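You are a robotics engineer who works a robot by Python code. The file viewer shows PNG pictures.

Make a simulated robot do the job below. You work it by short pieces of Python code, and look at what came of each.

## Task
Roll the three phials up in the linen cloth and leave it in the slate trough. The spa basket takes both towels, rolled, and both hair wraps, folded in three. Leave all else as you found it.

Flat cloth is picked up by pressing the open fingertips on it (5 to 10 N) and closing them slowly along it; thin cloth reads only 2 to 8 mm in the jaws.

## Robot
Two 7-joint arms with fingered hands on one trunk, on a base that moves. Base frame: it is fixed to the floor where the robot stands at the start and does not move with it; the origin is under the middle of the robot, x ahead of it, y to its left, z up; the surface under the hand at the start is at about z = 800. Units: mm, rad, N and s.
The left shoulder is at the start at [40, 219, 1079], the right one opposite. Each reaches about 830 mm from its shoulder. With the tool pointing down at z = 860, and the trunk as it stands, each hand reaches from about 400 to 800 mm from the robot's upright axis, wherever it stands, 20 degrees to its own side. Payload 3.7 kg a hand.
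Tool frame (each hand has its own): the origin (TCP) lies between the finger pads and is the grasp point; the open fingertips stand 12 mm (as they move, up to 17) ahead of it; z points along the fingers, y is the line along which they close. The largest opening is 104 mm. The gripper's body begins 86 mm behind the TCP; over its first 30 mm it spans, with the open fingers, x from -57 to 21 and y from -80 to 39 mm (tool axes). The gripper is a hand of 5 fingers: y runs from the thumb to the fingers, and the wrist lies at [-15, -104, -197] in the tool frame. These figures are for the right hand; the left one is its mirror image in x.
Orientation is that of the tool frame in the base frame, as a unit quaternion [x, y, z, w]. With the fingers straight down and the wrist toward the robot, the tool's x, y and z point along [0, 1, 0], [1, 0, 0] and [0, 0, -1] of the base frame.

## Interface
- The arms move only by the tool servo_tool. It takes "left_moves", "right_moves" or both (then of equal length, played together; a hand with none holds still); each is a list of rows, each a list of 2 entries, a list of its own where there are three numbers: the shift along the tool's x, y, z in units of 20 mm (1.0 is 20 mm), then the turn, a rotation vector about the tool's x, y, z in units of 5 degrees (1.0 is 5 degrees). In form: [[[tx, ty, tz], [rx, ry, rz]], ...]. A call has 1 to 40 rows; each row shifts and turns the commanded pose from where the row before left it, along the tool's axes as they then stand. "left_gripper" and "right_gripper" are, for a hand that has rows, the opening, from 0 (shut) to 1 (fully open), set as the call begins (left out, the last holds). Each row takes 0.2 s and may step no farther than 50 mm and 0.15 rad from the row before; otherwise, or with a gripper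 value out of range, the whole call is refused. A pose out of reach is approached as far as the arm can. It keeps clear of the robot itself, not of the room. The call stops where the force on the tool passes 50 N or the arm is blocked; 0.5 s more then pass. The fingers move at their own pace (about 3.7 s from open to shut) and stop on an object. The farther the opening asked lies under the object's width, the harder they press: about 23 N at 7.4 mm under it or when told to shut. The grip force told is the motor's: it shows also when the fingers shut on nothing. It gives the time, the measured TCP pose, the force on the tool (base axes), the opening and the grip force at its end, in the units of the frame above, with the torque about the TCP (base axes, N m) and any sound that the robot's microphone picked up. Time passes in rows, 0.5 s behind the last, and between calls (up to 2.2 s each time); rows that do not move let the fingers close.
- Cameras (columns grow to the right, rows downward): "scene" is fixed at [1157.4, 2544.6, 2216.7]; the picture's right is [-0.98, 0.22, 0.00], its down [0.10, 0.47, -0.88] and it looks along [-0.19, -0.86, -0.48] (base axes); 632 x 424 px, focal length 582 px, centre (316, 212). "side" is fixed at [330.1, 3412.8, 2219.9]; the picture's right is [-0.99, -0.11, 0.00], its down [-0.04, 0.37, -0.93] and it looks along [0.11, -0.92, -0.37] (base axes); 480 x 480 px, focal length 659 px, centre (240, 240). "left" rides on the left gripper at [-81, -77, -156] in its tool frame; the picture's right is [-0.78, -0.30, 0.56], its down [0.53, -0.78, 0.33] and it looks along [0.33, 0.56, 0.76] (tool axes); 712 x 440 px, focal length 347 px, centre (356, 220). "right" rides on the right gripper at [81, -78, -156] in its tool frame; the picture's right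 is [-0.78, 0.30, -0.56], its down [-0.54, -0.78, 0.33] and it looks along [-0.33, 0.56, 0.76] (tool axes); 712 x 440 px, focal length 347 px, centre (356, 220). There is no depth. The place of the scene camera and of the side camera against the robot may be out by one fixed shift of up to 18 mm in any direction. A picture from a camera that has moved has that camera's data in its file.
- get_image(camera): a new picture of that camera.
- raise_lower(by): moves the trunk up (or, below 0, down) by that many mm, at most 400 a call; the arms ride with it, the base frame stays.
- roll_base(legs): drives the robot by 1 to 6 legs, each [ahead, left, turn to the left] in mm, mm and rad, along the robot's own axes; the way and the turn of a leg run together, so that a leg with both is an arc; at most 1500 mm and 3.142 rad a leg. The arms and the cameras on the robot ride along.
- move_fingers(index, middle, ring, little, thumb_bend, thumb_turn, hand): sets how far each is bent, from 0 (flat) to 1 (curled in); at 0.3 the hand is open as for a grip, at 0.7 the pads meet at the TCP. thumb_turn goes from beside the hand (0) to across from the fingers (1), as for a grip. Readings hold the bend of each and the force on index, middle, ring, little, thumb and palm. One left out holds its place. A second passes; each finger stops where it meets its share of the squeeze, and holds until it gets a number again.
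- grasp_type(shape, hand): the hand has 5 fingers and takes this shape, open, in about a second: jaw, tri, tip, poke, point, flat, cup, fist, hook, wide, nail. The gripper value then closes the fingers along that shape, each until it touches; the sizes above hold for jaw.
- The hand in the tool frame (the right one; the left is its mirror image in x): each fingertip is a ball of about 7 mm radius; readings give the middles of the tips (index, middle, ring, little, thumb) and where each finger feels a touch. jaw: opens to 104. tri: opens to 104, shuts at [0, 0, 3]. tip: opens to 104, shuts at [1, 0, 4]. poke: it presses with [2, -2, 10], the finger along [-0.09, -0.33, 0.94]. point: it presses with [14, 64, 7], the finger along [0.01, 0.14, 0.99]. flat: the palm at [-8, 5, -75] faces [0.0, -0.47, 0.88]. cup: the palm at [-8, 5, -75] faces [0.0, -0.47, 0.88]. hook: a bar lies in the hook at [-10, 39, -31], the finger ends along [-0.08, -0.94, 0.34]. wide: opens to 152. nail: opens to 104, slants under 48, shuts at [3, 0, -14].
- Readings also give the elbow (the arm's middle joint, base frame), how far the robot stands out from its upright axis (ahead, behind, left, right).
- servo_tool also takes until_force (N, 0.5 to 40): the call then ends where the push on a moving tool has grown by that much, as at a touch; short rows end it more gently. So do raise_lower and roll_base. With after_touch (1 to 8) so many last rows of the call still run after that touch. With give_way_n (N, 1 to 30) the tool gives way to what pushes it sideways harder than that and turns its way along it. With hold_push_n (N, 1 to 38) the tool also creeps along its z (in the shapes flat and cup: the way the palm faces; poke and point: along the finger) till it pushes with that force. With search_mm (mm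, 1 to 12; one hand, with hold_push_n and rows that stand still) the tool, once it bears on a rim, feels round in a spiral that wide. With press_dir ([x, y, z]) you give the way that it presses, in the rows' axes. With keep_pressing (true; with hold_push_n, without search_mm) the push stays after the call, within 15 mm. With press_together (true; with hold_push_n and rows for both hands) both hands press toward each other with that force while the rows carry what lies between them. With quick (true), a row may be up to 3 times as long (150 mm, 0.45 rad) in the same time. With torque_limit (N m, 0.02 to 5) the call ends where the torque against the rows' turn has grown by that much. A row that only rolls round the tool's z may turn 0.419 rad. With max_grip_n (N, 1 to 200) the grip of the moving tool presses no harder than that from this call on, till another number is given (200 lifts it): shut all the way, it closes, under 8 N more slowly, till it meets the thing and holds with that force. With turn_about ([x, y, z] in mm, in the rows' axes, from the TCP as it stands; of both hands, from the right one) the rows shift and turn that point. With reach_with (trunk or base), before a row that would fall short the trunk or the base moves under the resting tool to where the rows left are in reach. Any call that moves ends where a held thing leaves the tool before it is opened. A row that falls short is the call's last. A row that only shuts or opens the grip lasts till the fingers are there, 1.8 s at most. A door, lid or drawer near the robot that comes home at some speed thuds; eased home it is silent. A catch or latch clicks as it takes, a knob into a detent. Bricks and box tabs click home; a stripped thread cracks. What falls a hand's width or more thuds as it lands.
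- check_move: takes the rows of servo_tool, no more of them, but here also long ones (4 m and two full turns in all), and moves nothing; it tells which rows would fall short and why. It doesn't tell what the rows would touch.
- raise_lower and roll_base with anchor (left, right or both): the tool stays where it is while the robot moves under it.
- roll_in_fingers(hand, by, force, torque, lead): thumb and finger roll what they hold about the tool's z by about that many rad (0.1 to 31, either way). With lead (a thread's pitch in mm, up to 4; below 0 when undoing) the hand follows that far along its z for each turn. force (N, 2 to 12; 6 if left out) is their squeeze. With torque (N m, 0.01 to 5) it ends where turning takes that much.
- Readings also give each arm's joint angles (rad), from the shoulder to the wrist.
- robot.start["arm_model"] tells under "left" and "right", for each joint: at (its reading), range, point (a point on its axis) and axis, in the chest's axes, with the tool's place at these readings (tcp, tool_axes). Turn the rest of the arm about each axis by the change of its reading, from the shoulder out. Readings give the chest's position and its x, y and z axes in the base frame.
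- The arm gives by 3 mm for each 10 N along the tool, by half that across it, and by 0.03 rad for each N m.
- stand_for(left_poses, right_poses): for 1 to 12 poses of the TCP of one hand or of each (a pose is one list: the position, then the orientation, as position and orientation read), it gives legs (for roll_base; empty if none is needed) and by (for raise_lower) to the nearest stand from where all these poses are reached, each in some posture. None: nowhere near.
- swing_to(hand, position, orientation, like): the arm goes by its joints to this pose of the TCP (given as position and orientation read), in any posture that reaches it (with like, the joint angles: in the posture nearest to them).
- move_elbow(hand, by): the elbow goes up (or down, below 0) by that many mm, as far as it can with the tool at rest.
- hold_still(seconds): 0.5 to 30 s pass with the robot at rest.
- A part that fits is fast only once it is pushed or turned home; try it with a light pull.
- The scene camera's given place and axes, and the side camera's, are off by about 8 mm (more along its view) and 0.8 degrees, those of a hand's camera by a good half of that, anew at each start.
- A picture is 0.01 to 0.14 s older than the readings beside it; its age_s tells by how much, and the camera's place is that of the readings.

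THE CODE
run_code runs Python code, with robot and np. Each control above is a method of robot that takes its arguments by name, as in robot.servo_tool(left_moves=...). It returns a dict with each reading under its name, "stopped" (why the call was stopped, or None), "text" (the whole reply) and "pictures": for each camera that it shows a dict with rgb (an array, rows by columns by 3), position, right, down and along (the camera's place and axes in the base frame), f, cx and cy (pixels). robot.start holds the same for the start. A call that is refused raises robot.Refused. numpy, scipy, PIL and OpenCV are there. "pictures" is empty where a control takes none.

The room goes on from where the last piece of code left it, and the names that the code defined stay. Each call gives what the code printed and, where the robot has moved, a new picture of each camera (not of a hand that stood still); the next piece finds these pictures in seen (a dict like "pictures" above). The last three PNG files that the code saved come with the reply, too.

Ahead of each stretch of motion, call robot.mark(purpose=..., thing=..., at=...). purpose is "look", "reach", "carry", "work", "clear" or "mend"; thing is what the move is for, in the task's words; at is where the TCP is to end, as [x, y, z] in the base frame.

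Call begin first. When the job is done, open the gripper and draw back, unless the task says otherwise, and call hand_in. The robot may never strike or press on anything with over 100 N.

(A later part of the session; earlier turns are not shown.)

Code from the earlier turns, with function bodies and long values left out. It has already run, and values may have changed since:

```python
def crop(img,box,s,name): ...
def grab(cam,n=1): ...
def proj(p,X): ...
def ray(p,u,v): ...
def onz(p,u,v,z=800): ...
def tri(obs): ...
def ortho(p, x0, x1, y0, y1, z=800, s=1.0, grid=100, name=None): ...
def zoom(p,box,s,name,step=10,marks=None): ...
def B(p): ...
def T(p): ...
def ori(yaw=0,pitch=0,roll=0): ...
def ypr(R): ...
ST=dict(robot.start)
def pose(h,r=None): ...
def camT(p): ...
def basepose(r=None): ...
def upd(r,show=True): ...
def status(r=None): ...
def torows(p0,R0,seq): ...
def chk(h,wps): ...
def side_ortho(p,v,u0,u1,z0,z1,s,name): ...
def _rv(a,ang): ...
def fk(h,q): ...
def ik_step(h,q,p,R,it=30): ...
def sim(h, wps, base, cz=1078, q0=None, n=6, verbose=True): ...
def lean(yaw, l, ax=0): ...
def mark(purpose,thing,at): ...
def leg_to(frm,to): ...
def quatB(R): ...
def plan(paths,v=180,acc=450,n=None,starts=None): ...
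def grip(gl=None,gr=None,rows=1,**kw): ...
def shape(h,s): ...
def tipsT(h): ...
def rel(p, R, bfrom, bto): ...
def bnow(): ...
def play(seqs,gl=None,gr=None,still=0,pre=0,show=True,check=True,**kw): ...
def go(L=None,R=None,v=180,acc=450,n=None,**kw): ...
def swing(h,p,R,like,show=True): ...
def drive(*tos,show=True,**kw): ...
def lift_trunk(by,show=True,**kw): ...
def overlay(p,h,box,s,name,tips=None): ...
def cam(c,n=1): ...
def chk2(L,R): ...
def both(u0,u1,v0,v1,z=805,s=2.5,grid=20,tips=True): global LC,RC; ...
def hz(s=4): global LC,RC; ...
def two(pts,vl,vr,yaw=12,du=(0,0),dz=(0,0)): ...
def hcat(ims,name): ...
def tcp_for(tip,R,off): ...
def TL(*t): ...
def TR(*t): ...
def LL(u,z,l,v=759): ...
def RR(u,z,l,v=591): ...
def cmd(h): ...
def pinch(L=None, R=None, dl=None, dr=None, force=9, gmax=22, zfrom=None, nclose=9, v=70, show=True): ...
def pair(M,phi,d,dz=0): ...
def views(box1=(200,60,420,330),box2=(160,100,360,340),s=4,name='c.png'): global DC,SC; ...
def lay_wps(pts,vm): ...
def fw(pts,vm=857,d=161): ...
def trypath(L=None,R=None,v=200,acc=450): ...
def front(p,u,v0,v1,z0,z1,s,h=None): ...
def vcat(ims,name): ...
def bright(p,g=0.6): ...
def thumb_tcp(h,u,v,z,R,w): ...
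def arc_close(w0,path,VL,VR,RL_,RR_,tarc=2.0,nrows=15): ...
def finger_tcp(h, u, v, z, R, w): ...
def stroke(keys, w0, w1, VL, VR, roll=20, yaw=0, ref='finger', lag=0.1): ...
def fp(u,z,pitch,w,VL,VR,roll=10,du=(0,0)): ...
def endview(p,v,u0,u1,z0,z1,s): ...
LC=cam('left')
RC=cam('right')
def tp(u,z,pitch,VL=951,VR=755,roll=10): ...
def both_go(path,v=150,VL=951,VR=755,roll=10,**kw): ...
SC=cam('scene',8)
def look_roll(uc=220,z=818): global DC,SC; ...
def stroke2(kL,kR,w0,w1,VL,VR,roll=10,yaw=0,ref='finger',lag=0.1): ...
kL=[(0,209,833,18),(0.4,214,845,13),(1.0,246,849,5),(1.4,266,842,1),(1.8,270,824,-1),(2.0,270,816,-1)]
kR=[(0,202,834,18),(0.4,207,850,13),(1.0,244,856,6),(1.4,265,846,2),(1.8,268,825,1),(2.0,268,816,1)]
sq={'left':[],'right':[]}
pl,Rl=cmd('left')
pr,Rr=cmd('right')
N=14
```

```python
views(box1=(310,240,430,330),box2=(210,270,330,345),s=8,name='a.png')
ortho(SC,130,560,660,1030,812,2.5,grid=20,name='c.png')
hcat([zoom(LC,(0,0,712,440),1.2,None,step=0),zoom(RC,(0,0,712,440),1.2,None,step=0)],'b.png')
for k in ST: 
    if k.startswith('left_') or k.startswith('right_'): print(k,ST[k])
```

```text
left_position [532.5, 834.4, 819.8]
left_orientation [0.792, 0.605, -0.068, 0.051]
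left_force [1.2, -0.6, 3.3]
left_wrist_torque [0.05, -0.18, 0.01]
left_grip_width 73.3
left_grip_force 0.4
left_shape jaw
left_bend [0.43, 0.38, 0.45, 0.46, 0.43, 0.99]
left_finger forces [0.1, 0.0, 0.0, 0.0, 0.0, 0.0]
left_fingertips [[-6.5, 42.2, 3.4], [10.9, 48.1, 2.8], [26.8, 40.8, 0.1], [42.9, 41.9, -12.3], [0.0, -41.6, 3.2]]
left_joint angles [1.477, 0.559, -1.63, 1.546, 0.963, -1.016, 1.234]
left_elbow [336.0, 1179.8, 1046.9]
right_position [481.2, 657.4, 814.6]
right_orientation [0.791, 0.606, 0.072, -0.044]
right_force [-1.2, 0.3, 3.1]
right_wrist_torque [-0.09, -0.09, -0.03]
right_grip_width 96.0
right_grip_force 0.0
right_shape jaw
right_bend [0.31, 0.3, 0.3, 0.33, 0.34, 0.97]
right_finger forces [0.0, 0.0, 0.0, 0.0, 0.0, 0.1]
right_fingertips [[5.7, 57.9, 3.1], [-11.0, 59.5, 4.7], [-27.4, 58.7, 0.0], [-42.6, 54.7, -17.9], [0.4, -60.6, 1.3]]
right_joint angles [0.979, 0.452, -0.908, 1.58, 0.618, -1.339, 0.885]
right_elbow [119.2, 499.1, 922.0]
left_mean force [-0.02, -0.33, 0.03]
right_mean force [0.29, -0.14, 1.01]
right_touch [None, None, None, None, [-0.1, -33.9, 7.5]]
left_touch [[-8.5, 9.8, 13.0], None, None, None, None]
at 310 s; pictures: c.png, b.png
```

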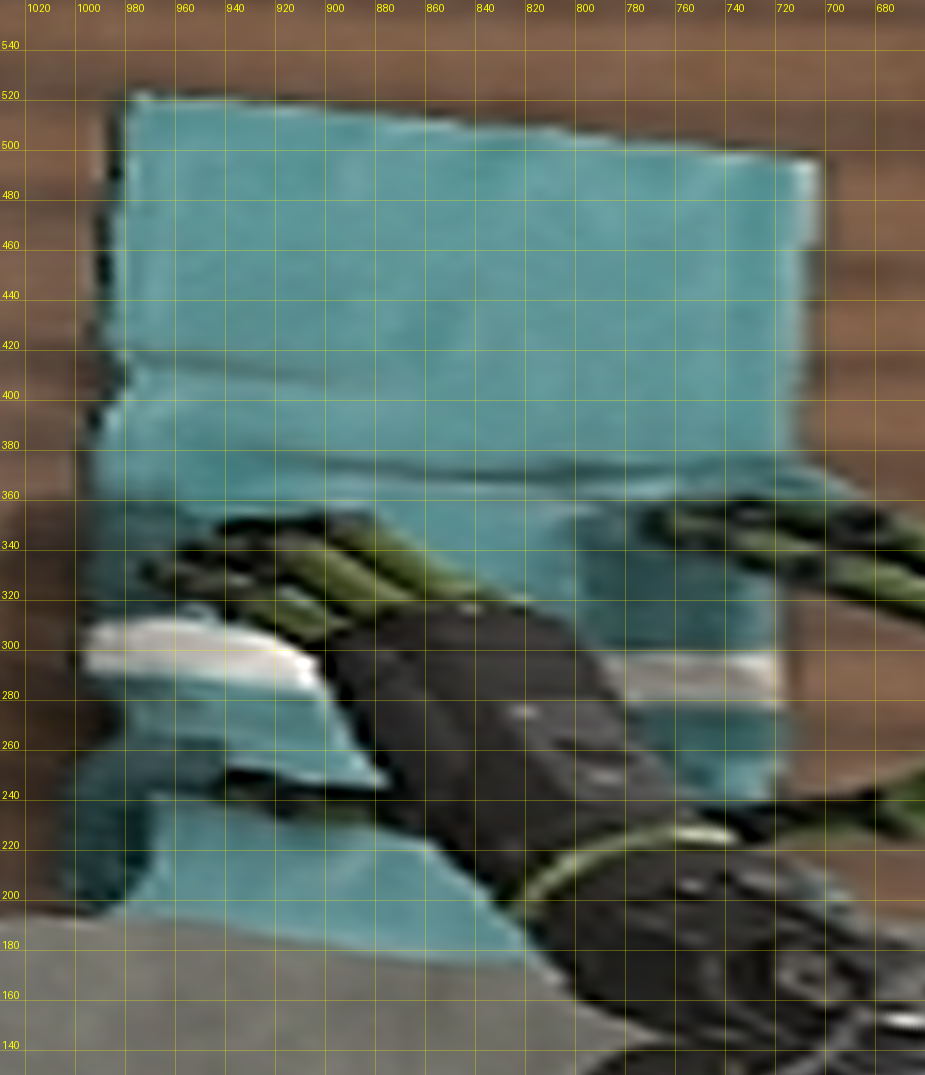

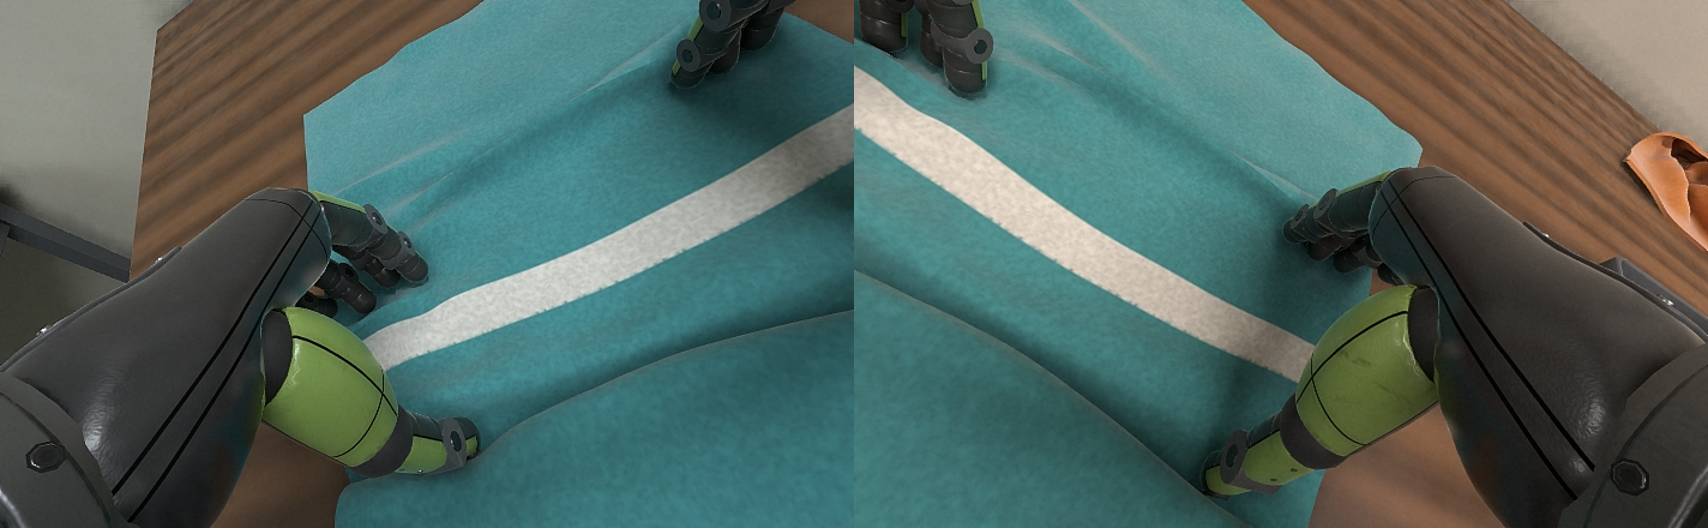

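```python
kL=[(0,250,817,0),(0.4,252,838,2),(0.8,235,848,5),(1.4,180,846,9),(1.8,162,838,12)]
kR=[(0,234,815,1),(0.4,238,838,2),(0.8,222,850,5),(1.4,170,847,9),(1.8,156,838,12)]
a=stroke(kL,75,85,948,757,ref='thumb');b=stroke(kR,100,85,948,757,ref='thumb')
mark('reach','teal towel',(208,853,850))
play({'left':a['left'],'right':b['right']},gl=85/104,gr=85/104)
print(tipsT('left'),tipsT('right'))
look_roll(215,818)
```

```text
Traceback (most recent call last):
  File "code90", line 5, in <module>
    play({'left':a['left'],'right':b['right']},gl=85/104,gr=85/104)
    ~~~~^^^^^^^^^^^^^^^^^^^^^^^^^^^^^^^^^^^^^^^^^^^^^^^^^^^^^^^^^^^
  File "code15", line 22, in play
    r=upd(robot.servo_tool(**args,**kw),show)
          ~~~~~~~~~~~~~~~~^^^^^^^^^^^^^
Refused: row 1 steps farther than a row can; nothing moved
at 312 s; pictures: scene, side
```

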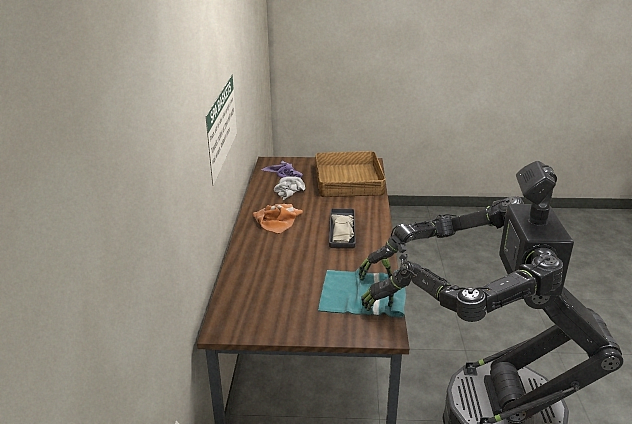

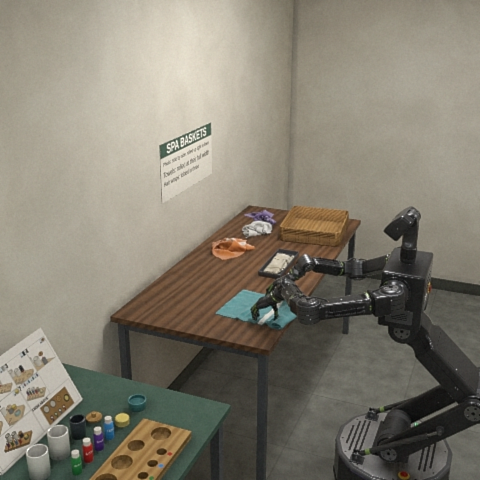

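```python
for h,s_ in(('left',a['left']),('right',b['right'])):
    print(h,cmd(h)[0],ypr(cmd(h)[1]),s_[0][0],ypr(s_[0][1]))
    print(np.array(torows(*cmd(h),s_)).round(2).reshape(-1,6))
```

```text
left [296.4 944.4 818.8] [  0.  -1. -10.] [305.9 948.  832.7] [  0.    0.9 -20. ]
[[ 0.1  0.5 -0.7 -0.4 -2.   0.1]
 [-0.2  0.1 -0.5 -0.2 -0.   0.1]
 [-0.1 -0.3 -0.4 -0.3  0.   0.1]
 [-0.1 -0.6 -0.2 -0.3  0.   0.1]
 [-0.  -0.8 -0.1 -0.2 -0.   0.1]
 [-0.1 -1.1 -0.1 -0.2  0.   0.1]
 [-0.  -0.8 -0.1 -0.2 -0.   0.1]
 [-0.  -0.6 -0.  -0.3 -0.   0.1]
 [ 0.  -0.4  0.1 -0.3  0.   0.1]]
right [293.7 760.1 813.7] [ 0.  1. 10.] [289.7 757.  829.1] [ 0.   1.3 20. ]
[[-0.  -0.2 -0.8 -0.1  2.  -0. ]
 [ 0.2 -0.1 -0.5 -0.1  0.  -0.1]
 [ 0.2 -0.3 -0.4 -0.2 -0.  -0.1]
 [ 0.1 -0.5 -0.3 -0.3 -0.  -0.1]
 [ 0.  -0.8 -0.1 -0.2  0.  -0.1]
 [ 0.  -1.  -0.1 -0.2 -0.  -0.1]
 [ 0.  -0.8 -0.1 -0.2  0.  -0.1]
 [-0.  -0.5  0.  -0.3  0.  -0.1]
 [-0.1 -0.3  0.1 -0.3 -0.  -0.1]]
at 312 s; pictures: none, as the robot has not moved
```

```python
stroke.__defaults__=(10,0,'finger',0.1)
a=stroke(kL,75,85,948,757,ref='thumb');b=stroke(kR,100,85,948,757,ref='thumb')
play({'left':a['left'],'right':b['right']},gl=85/104,gr=85/104)
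print(tipsT('left'),tipsT('right'))
look_roll(215,818)
```

```text
t=316.4 stopped: None | base u,v,deg -303 858 -0.0 chest z 1075
  L [215.2 949.2 849.3] ypr [-0.1 12.5 -9.9] F [ 0.2 -0.7  0.1] w 84.2 gf 0.0 ff [0.0, 0.1, 0.0, 0.1, 0.0, 0.0] elb [ -16. 1277. 1047.]
  R [203.8 756.5 849.3] ypr [ 0.  11.9  9.5] F [ 0.6 -0.2  0.7] w 82.2 gf 0.0 ff [0.0, 0.0, 0.0, 0.1, 0.1, 0.1] elb [-58. 465. 906.]
   > left joints allow a turn about the tool's z of: [0.873, -1.745]
   > right joints allow a turn about the tool's z of: [0.698, -4.014]
[[263.6 942.6 857.1]
 [264.8 959.8 854.3]
 [265.7 975.8 855.2]
 [261.8 994.2 868.3]
 [167.5 948.9 835.6]] [[252.  762.2 856.4]
 [254.2 746.4 854. ]
 [254.1 729.2 855.9]
 [250.5 713.3 866.6]
 [155.8 756.7 835.8]]
at 316 s; pictures: scene, right, left, side, c.png, a.png, b.png
```

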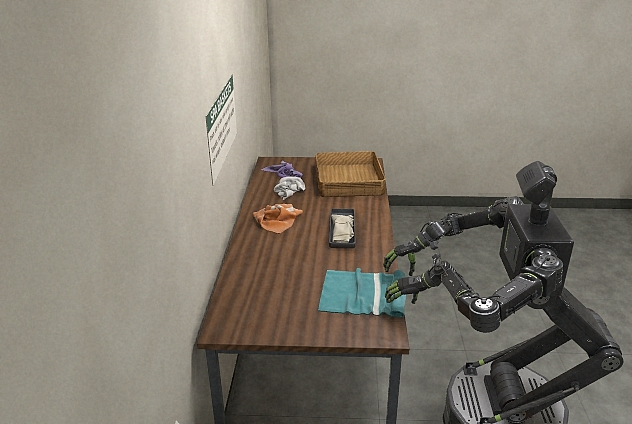

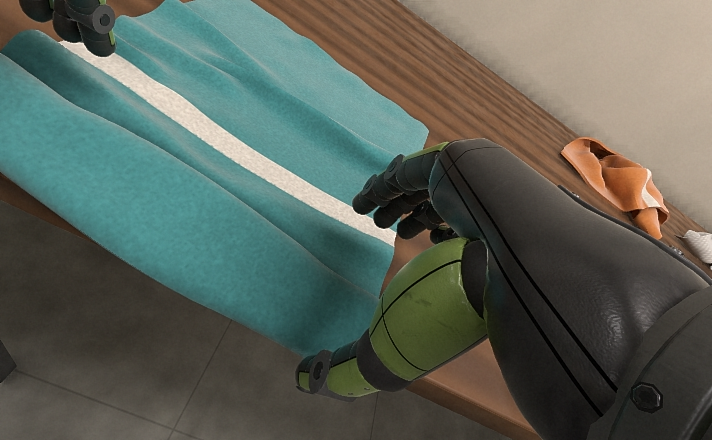

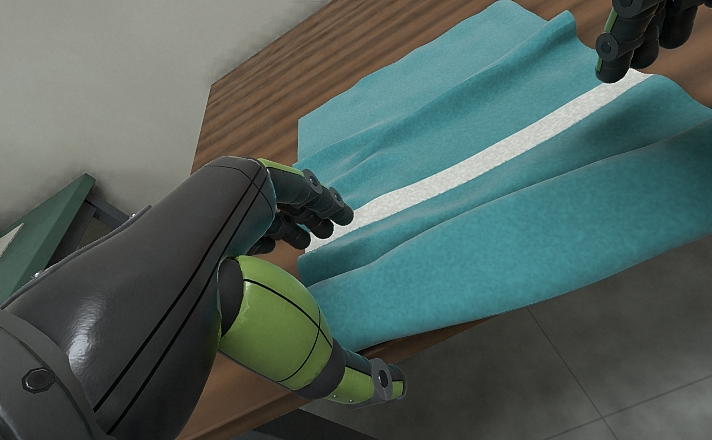

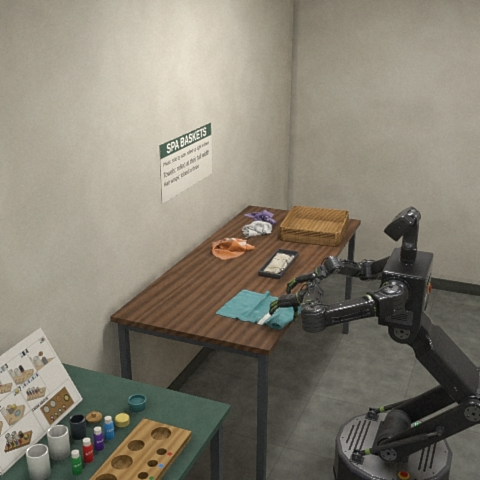

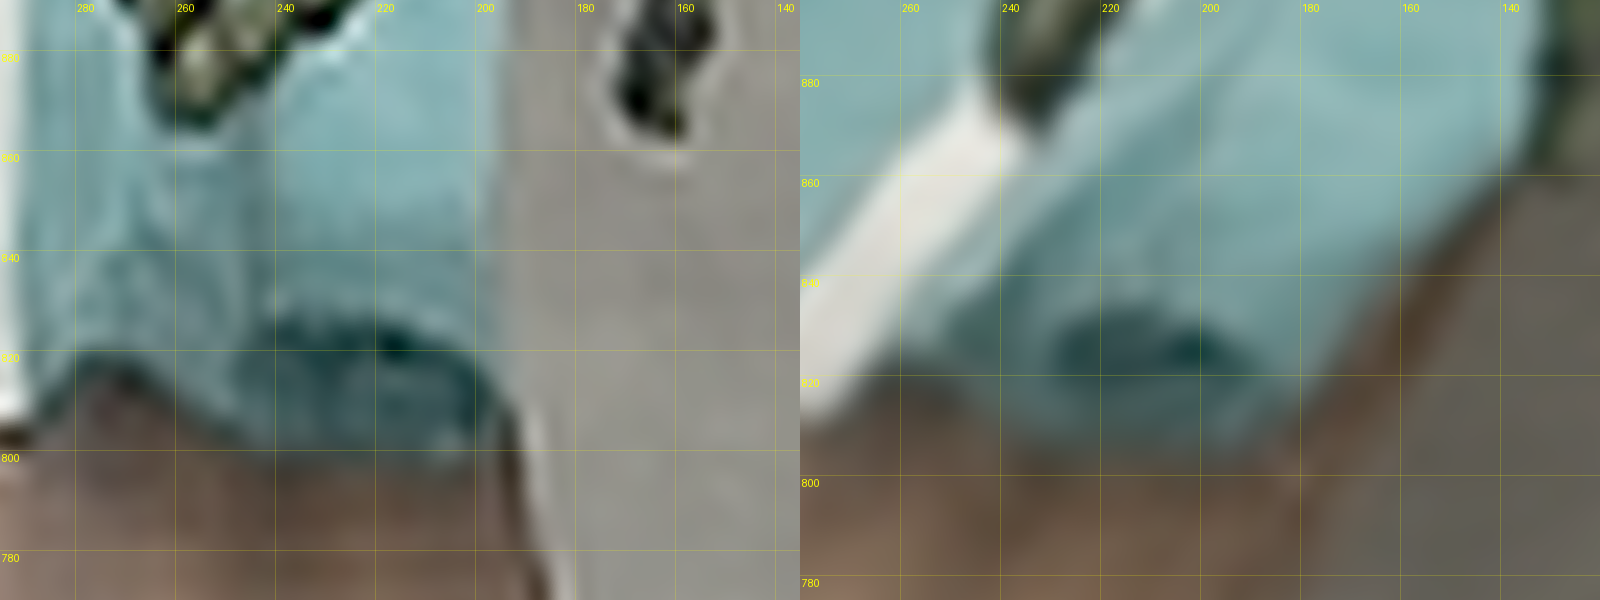

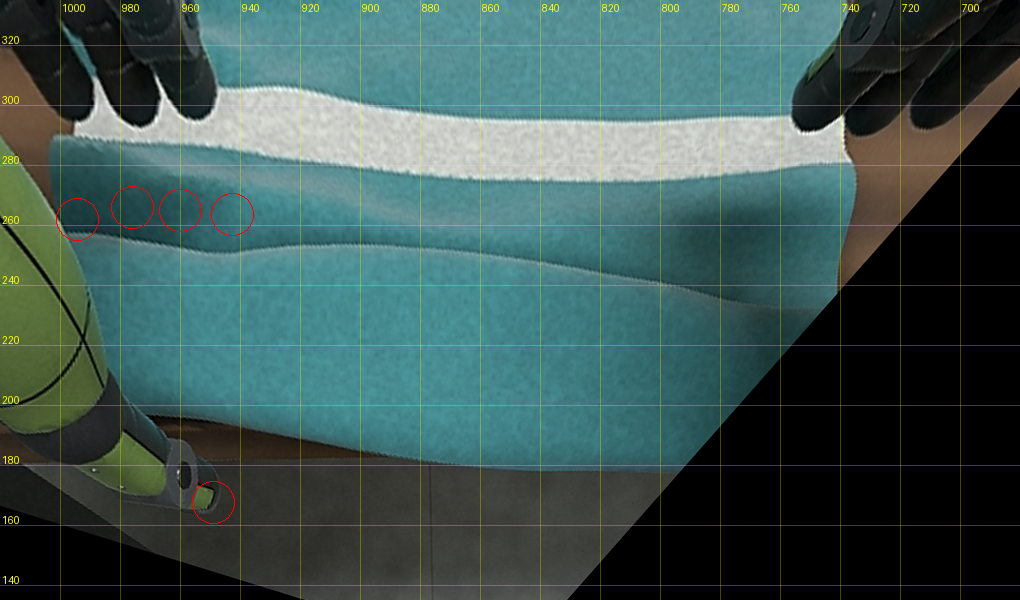

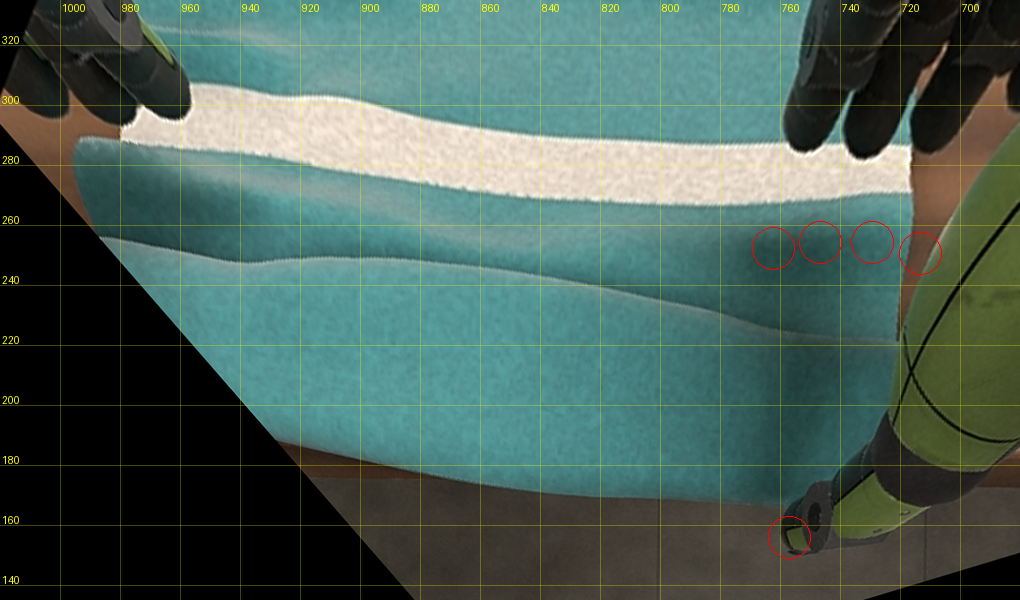

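```python
a=stroke([(0,260,854,12),(0.4,261,838,11),(0.8,261,817,10),(1.0,260,812,11),(1.4,252,811.5,13),(1.8,242,811.5,16),(2.0,240,811.5,17)],84,84,948,757)
b=stroke([(0,157,839,12),(0.4,148,826,19),(1.0,144,797,32),(1.6,158,785,40),(2.0,164,784,42)],82,82,948,757,ref='thumb')
play({'left':a['left'],'right':b['right']})
print(tipsT('left'),tipsT('right'))
look_roll(200,818)
```

```text
t=318.7 stopped: None | base u,v,deg -303 858 -0.0 chest z 1074
  L [195.5 948.1 802.4] ypr [ -0.2  17.6 -10. ] F [ 0.2 -0.7 -0.3] w 84.2 gf 0.1 ff [0.1, 0.0, 0.0, 0.0, 0.0, 0.0] elb [ -27. 1279. 1005.]
  R [197.  757.6 815.3] ypr [ 0.4 41.8  9.6] F [-0.2 -0.1  0.6] w 82.2 gf 0.2 ff [0.0, 0.0, 0.0, 0.0, 0.0, 0.1] elb [-138.  446.  855.]
   > left joints allow a turn about the tool's z of: [6.109, -1.745]
   > right joints allow a turn about the tool's z of: [1.745, -1.92]
[[242.9 941.3 814.5]
 [245.7 958.5 812.3]
 [245.3 974.5 812.7]
 [240.3 992.9 825.4]
 [149.1 947.8 784.5]] [[235.2 763.5 845.5]
 [238.3 747.7 844.5]
 [237.5 730.5 846.1]
 [229.2 714.6 853.5]
 [162.1 757.6 779.7]]
at 319 s; pictures: scene, right, left, side, c.png, a.png, b.png
```

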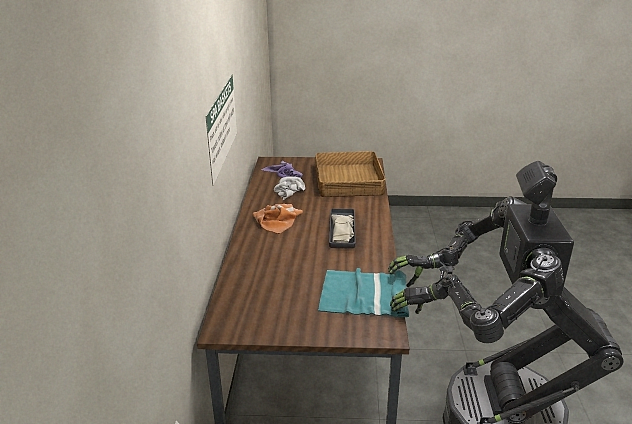

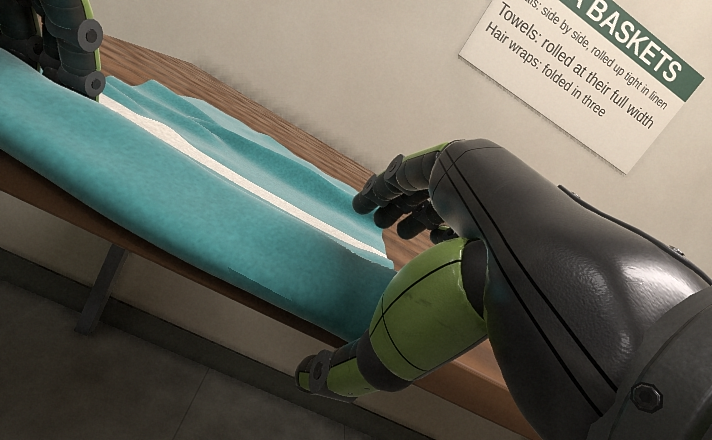

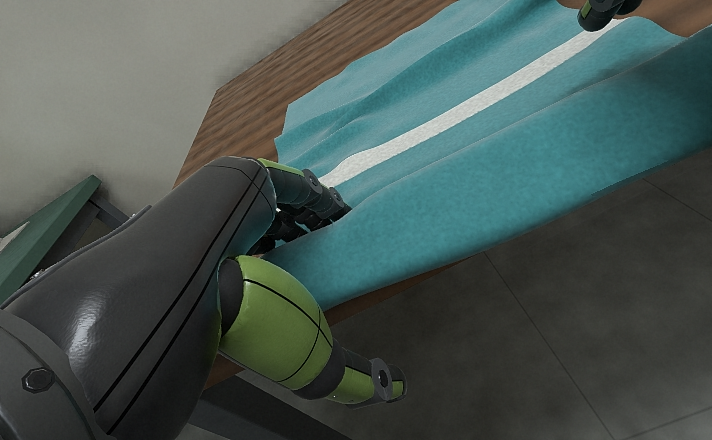

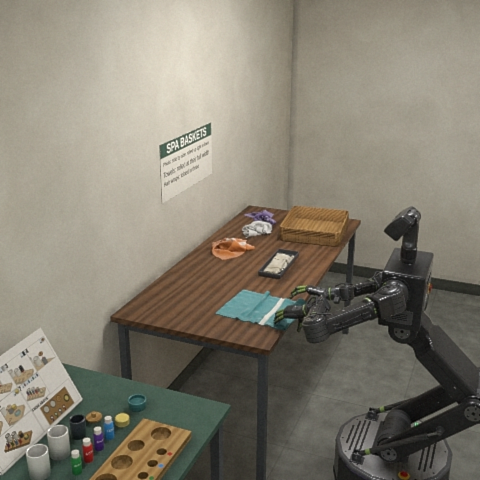

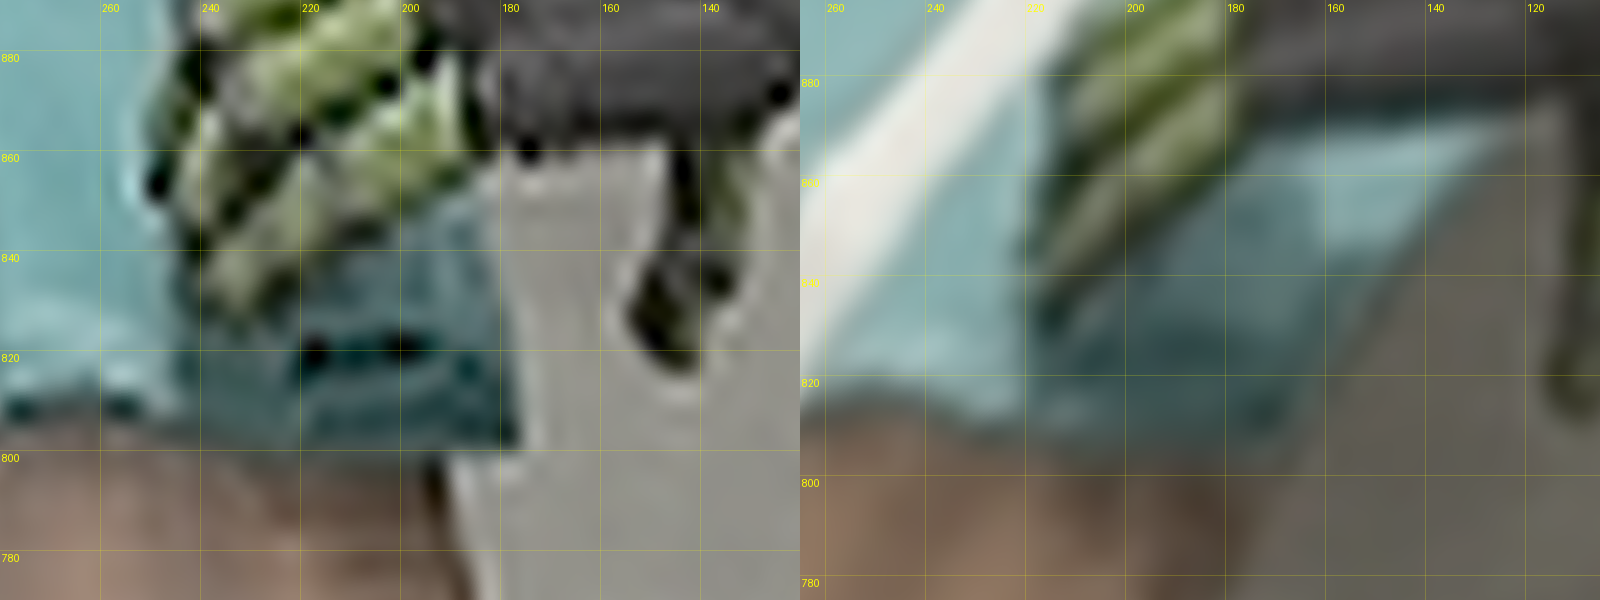

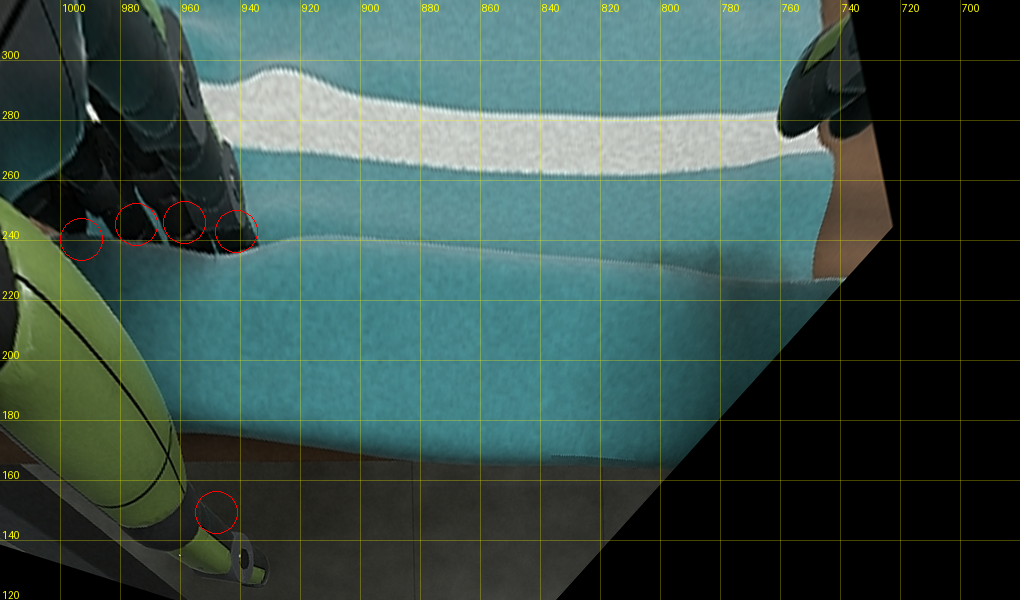

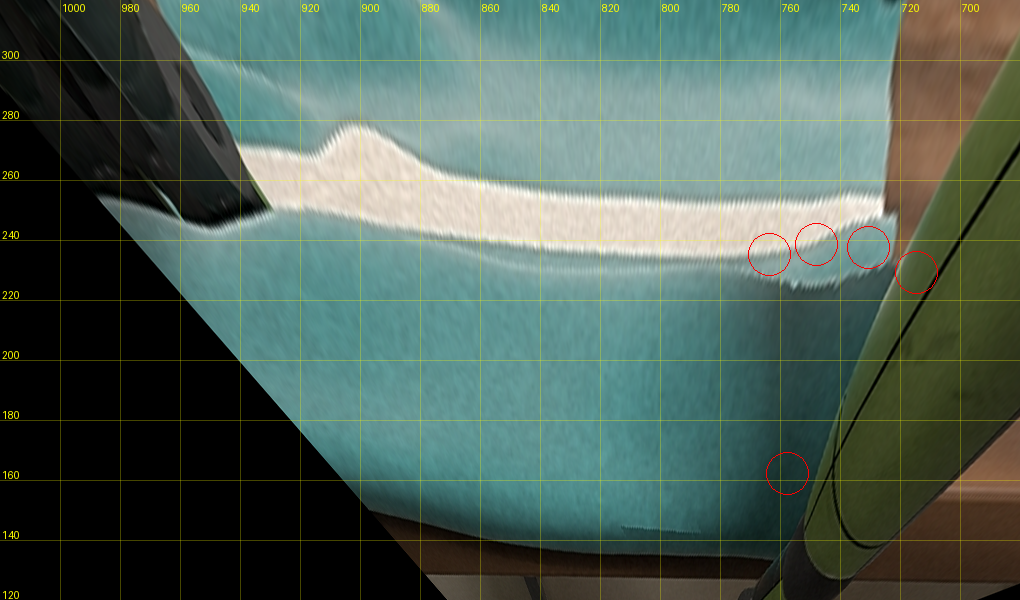

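```python
tail=[(1.6,183,790,68),(2.0,184,797,68),(2.4,186,805,66),(2.8,188,810,63),(3.0,189,812,62)]
a=stroke([(0,144,784.5,17),(0.2,157,789,24),(0.4,168,789,32),(0.8,178,786,48),(1.2,182,785,62)]+tail,84,0,948,757,ref='thumb')
b=stroke([(0,163,782.5,42),(0.4,173,780,50),(0.8,180,780,60),(1.2,182,783,67)]+tail,82,0,948,757,ref='thumb')
mark('reach','teal towel',(192,853,817))
play({'left':a['left'],'right':b['right']},gl=0,gr=0,still=2,max_grip_n=15)
print(tipsT('left'),tipsT('right'))
SC=cam('scene',8);DC=cam('side',8)
hcat([endview(SC,992,140,300,760,880,5),ortho(SC,130,560,660,1030,806,1.4,grid=20)],'c.png')
LC=cam('left');RC=cam('right')
zoom(LC,(150,50,712,440),1.8,'a.png',step=0);zoom(RC,(0,50,562,440),1.8,'b.png',step=0)
```

```text
t=322.6 stopped: None | base u,v,deg -303 858 -0.0 chest z 1075
  L [194.8 947.  820.6] ypr [ -0.3  62.4 -10.1] F [ 0.  -0.4  0.1] w 0.0 gf 15.0 ff [0.0, 0.0, 0.0, 0.0, 0.1, 0.1] elb [ -53. 1267.  931.]
  R [188.4 756.6 818.2] ypr [ 1.3 61.9  8.8] F [0.6 0.3 3.8] w 5.3 gf 15.1 ff [0.1, 0.1, 0.1, 0.1, 0.1, 0.1] elb [-180.  454.  831.]
   > left joints allow a turn about the tool's z of: [2.094, -2.618]
   > right joints allow a turn about the tool's z of: [1.745, -2.269]
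[[201.1 942.6 823.5]
 [202.8 957.1 822.2]
 [200.3 973.5 818.1]
 [191.8 990.7 824.1]
 [193.6 947.5 809.1]] [[189.8 765.8 817.8]
 [194.2 746.  817.8]
 [193.8 729.9 816.9]
 [204.9 712.9 858.5]
 [181.5 757.5 801.8]]
at 323 s; pictures: scene, right, left, side, c.png, a.png, b.png
```

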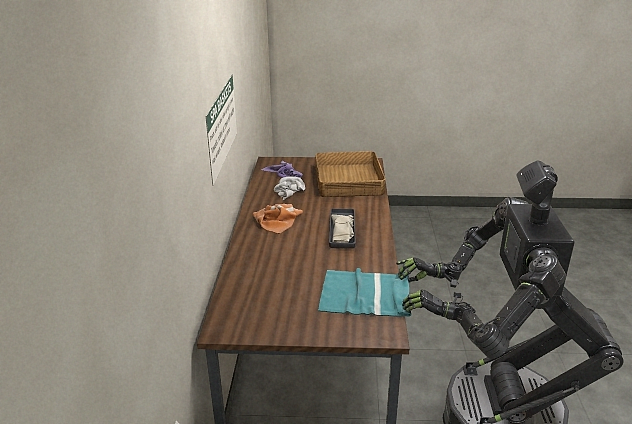

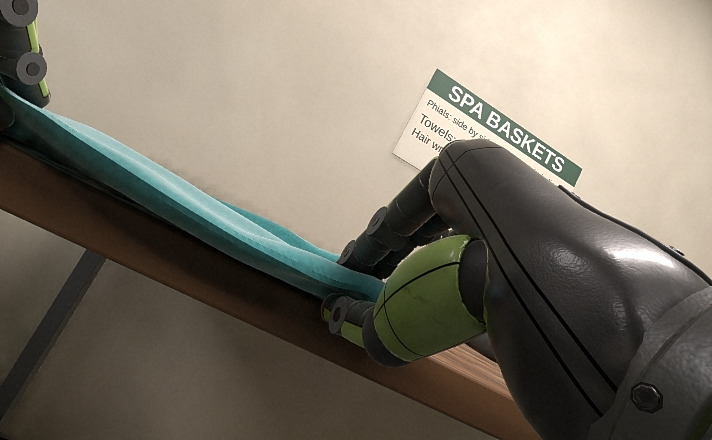

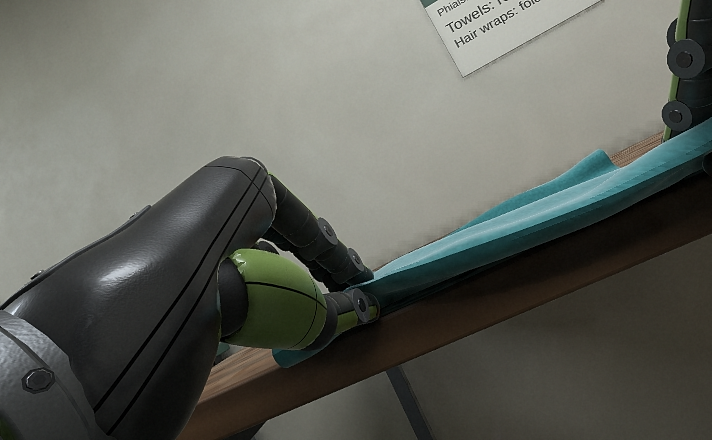

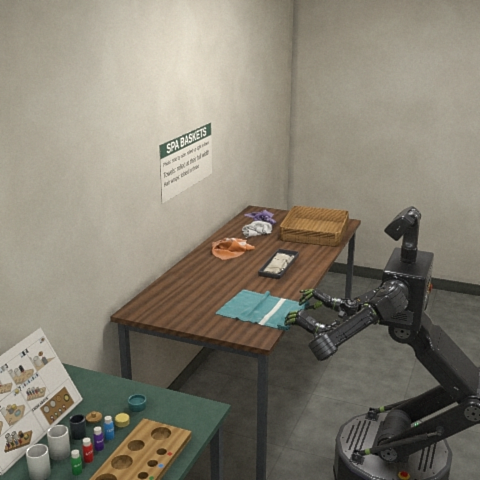

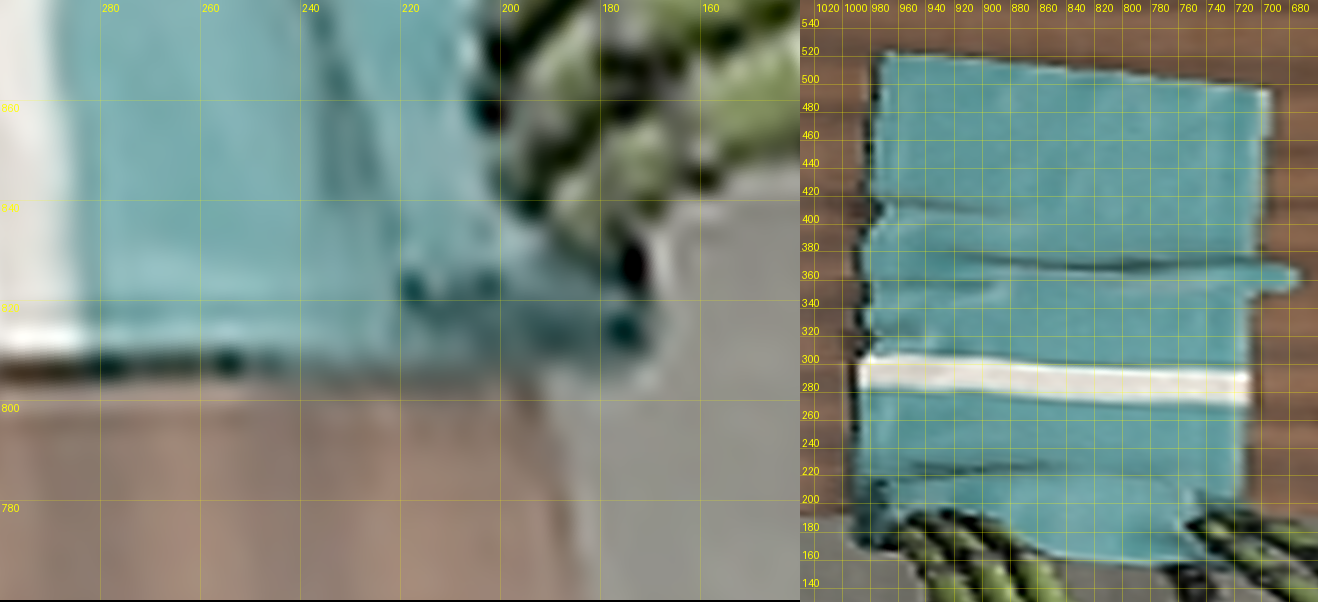

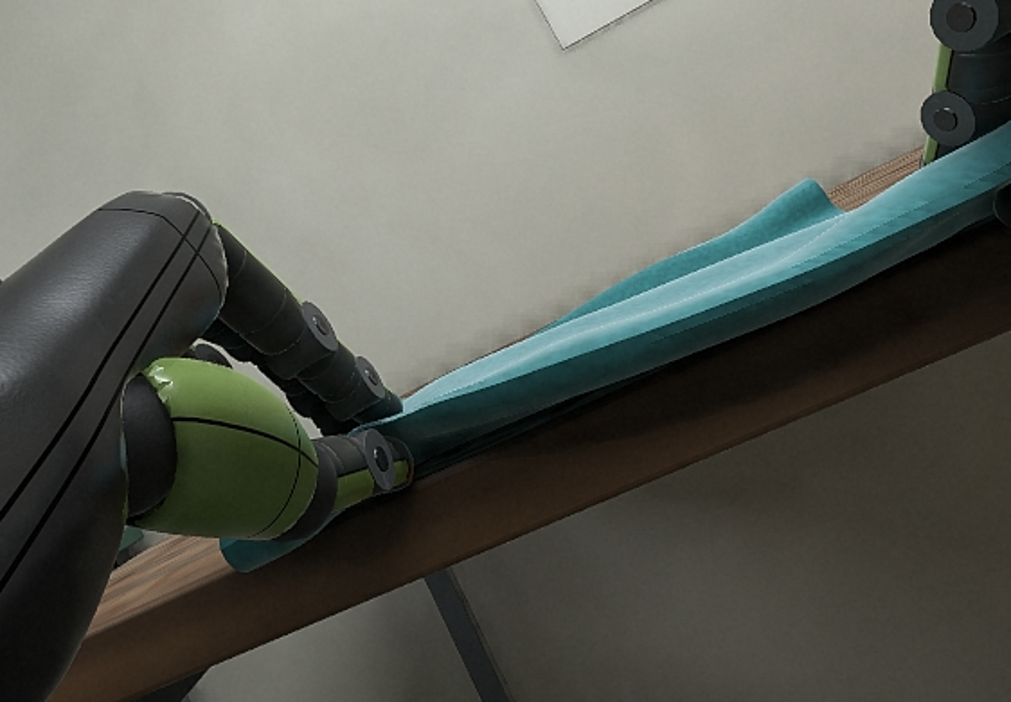

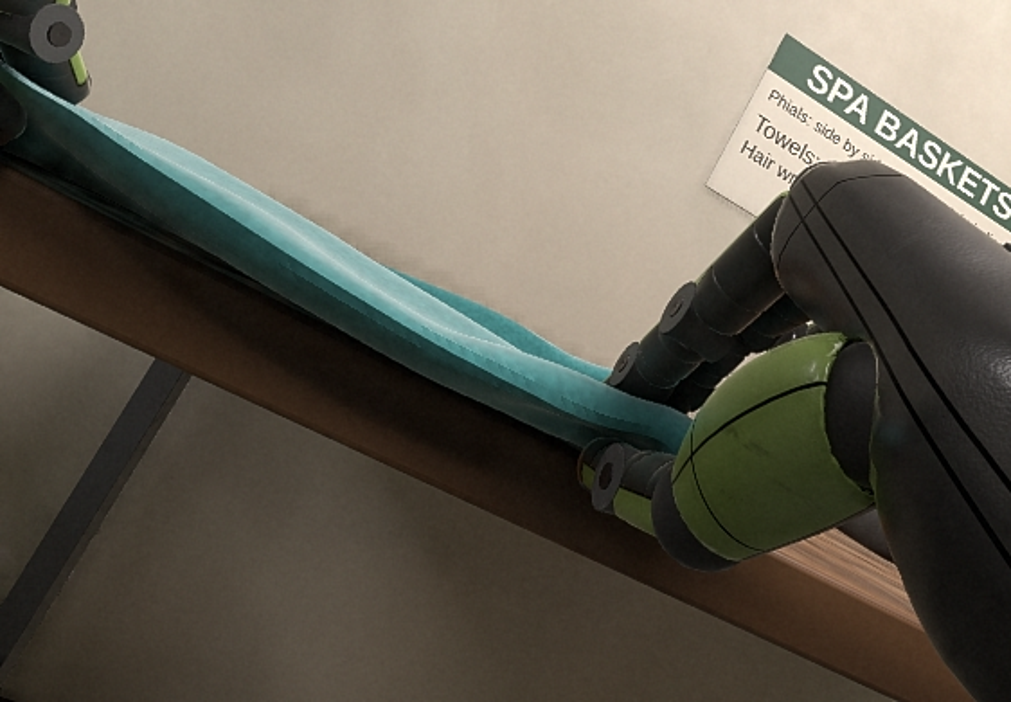

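```python
mark('work','teal towel',(207,853,831))
pl=[(165,820,60),(139,821,52),(146,834,27),(165,847,0),(190,843,-22),(208,831,-33)]
pr=[(165,821,60),(142,821,52),(148,834,27),(166,847,0),(190,843,-22),(207,831,-33)]
go(L=[tp(*x,VL=948,VR=756)[0] for x in pl],R=[tp(*x,VL=948,VR=756)[1] for x in pr],v=150)
print(tipsT('left'),tipsT('right'))
def look_roll(uc=220,z=818,ve=992):
    global SC,DC
    SC=cam('scene',8);DC=cam('side',8)
    hcat([endview(SC,ve,uc-80,uc+80,770,890,4),endview(DC,ve,uc-95,uc+65,775,895,4),ortho(SC,130,530,660,1030,806,1.2,grid=40)],'c.png')
    both(uc-80,uc+120,680,1020,z,3.0)
look_roll(210,818)
```

```text
t=327.2 stopped: None | base u,v,deg -303 858 -0.0 chest z 1074
  L [213.3 947.5 831.4] ypr [ -0.2 -32.7 -10. ] F [-0.5 -3.1  1.2] w 0.0 gf 15.3 ff [0.0, 0.0, 0.1, 0.0, 0.0, 0.0] elb [  25. 1210. 1043.]
  R [206.5 756.7 828.9] ypr [ -0.1 -33.3   9.5] F [-0.2  2.3  0.8] w 1.7 gf 14.7 ff [0.0, 0.0, 0.0, 0.0, 0.0, 0.0] elb [  8. 538. 943.]
   > left joints allow a turn about the tool's z of: [1.745, -1.396]
   > right joints allow a turn about the tool's z of: [1.396, -1.745]
[[214.3 943.3 827. ]
 [214.  956.9 823.2]
 [210.5 974.  826.3]
 [217.3 991.1 834.4]
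 [201.5 947.5 833.5]] [[205.2 759.7 829.1]
 [202.6 747.9 825. ]
 [204.  729.8 825.2]
 [243.5 712.2 810.9]
 [188.8 756.  837. ]]
at 327 s; pictures: scene, right, left, side, c.png, a.png, b.png
```

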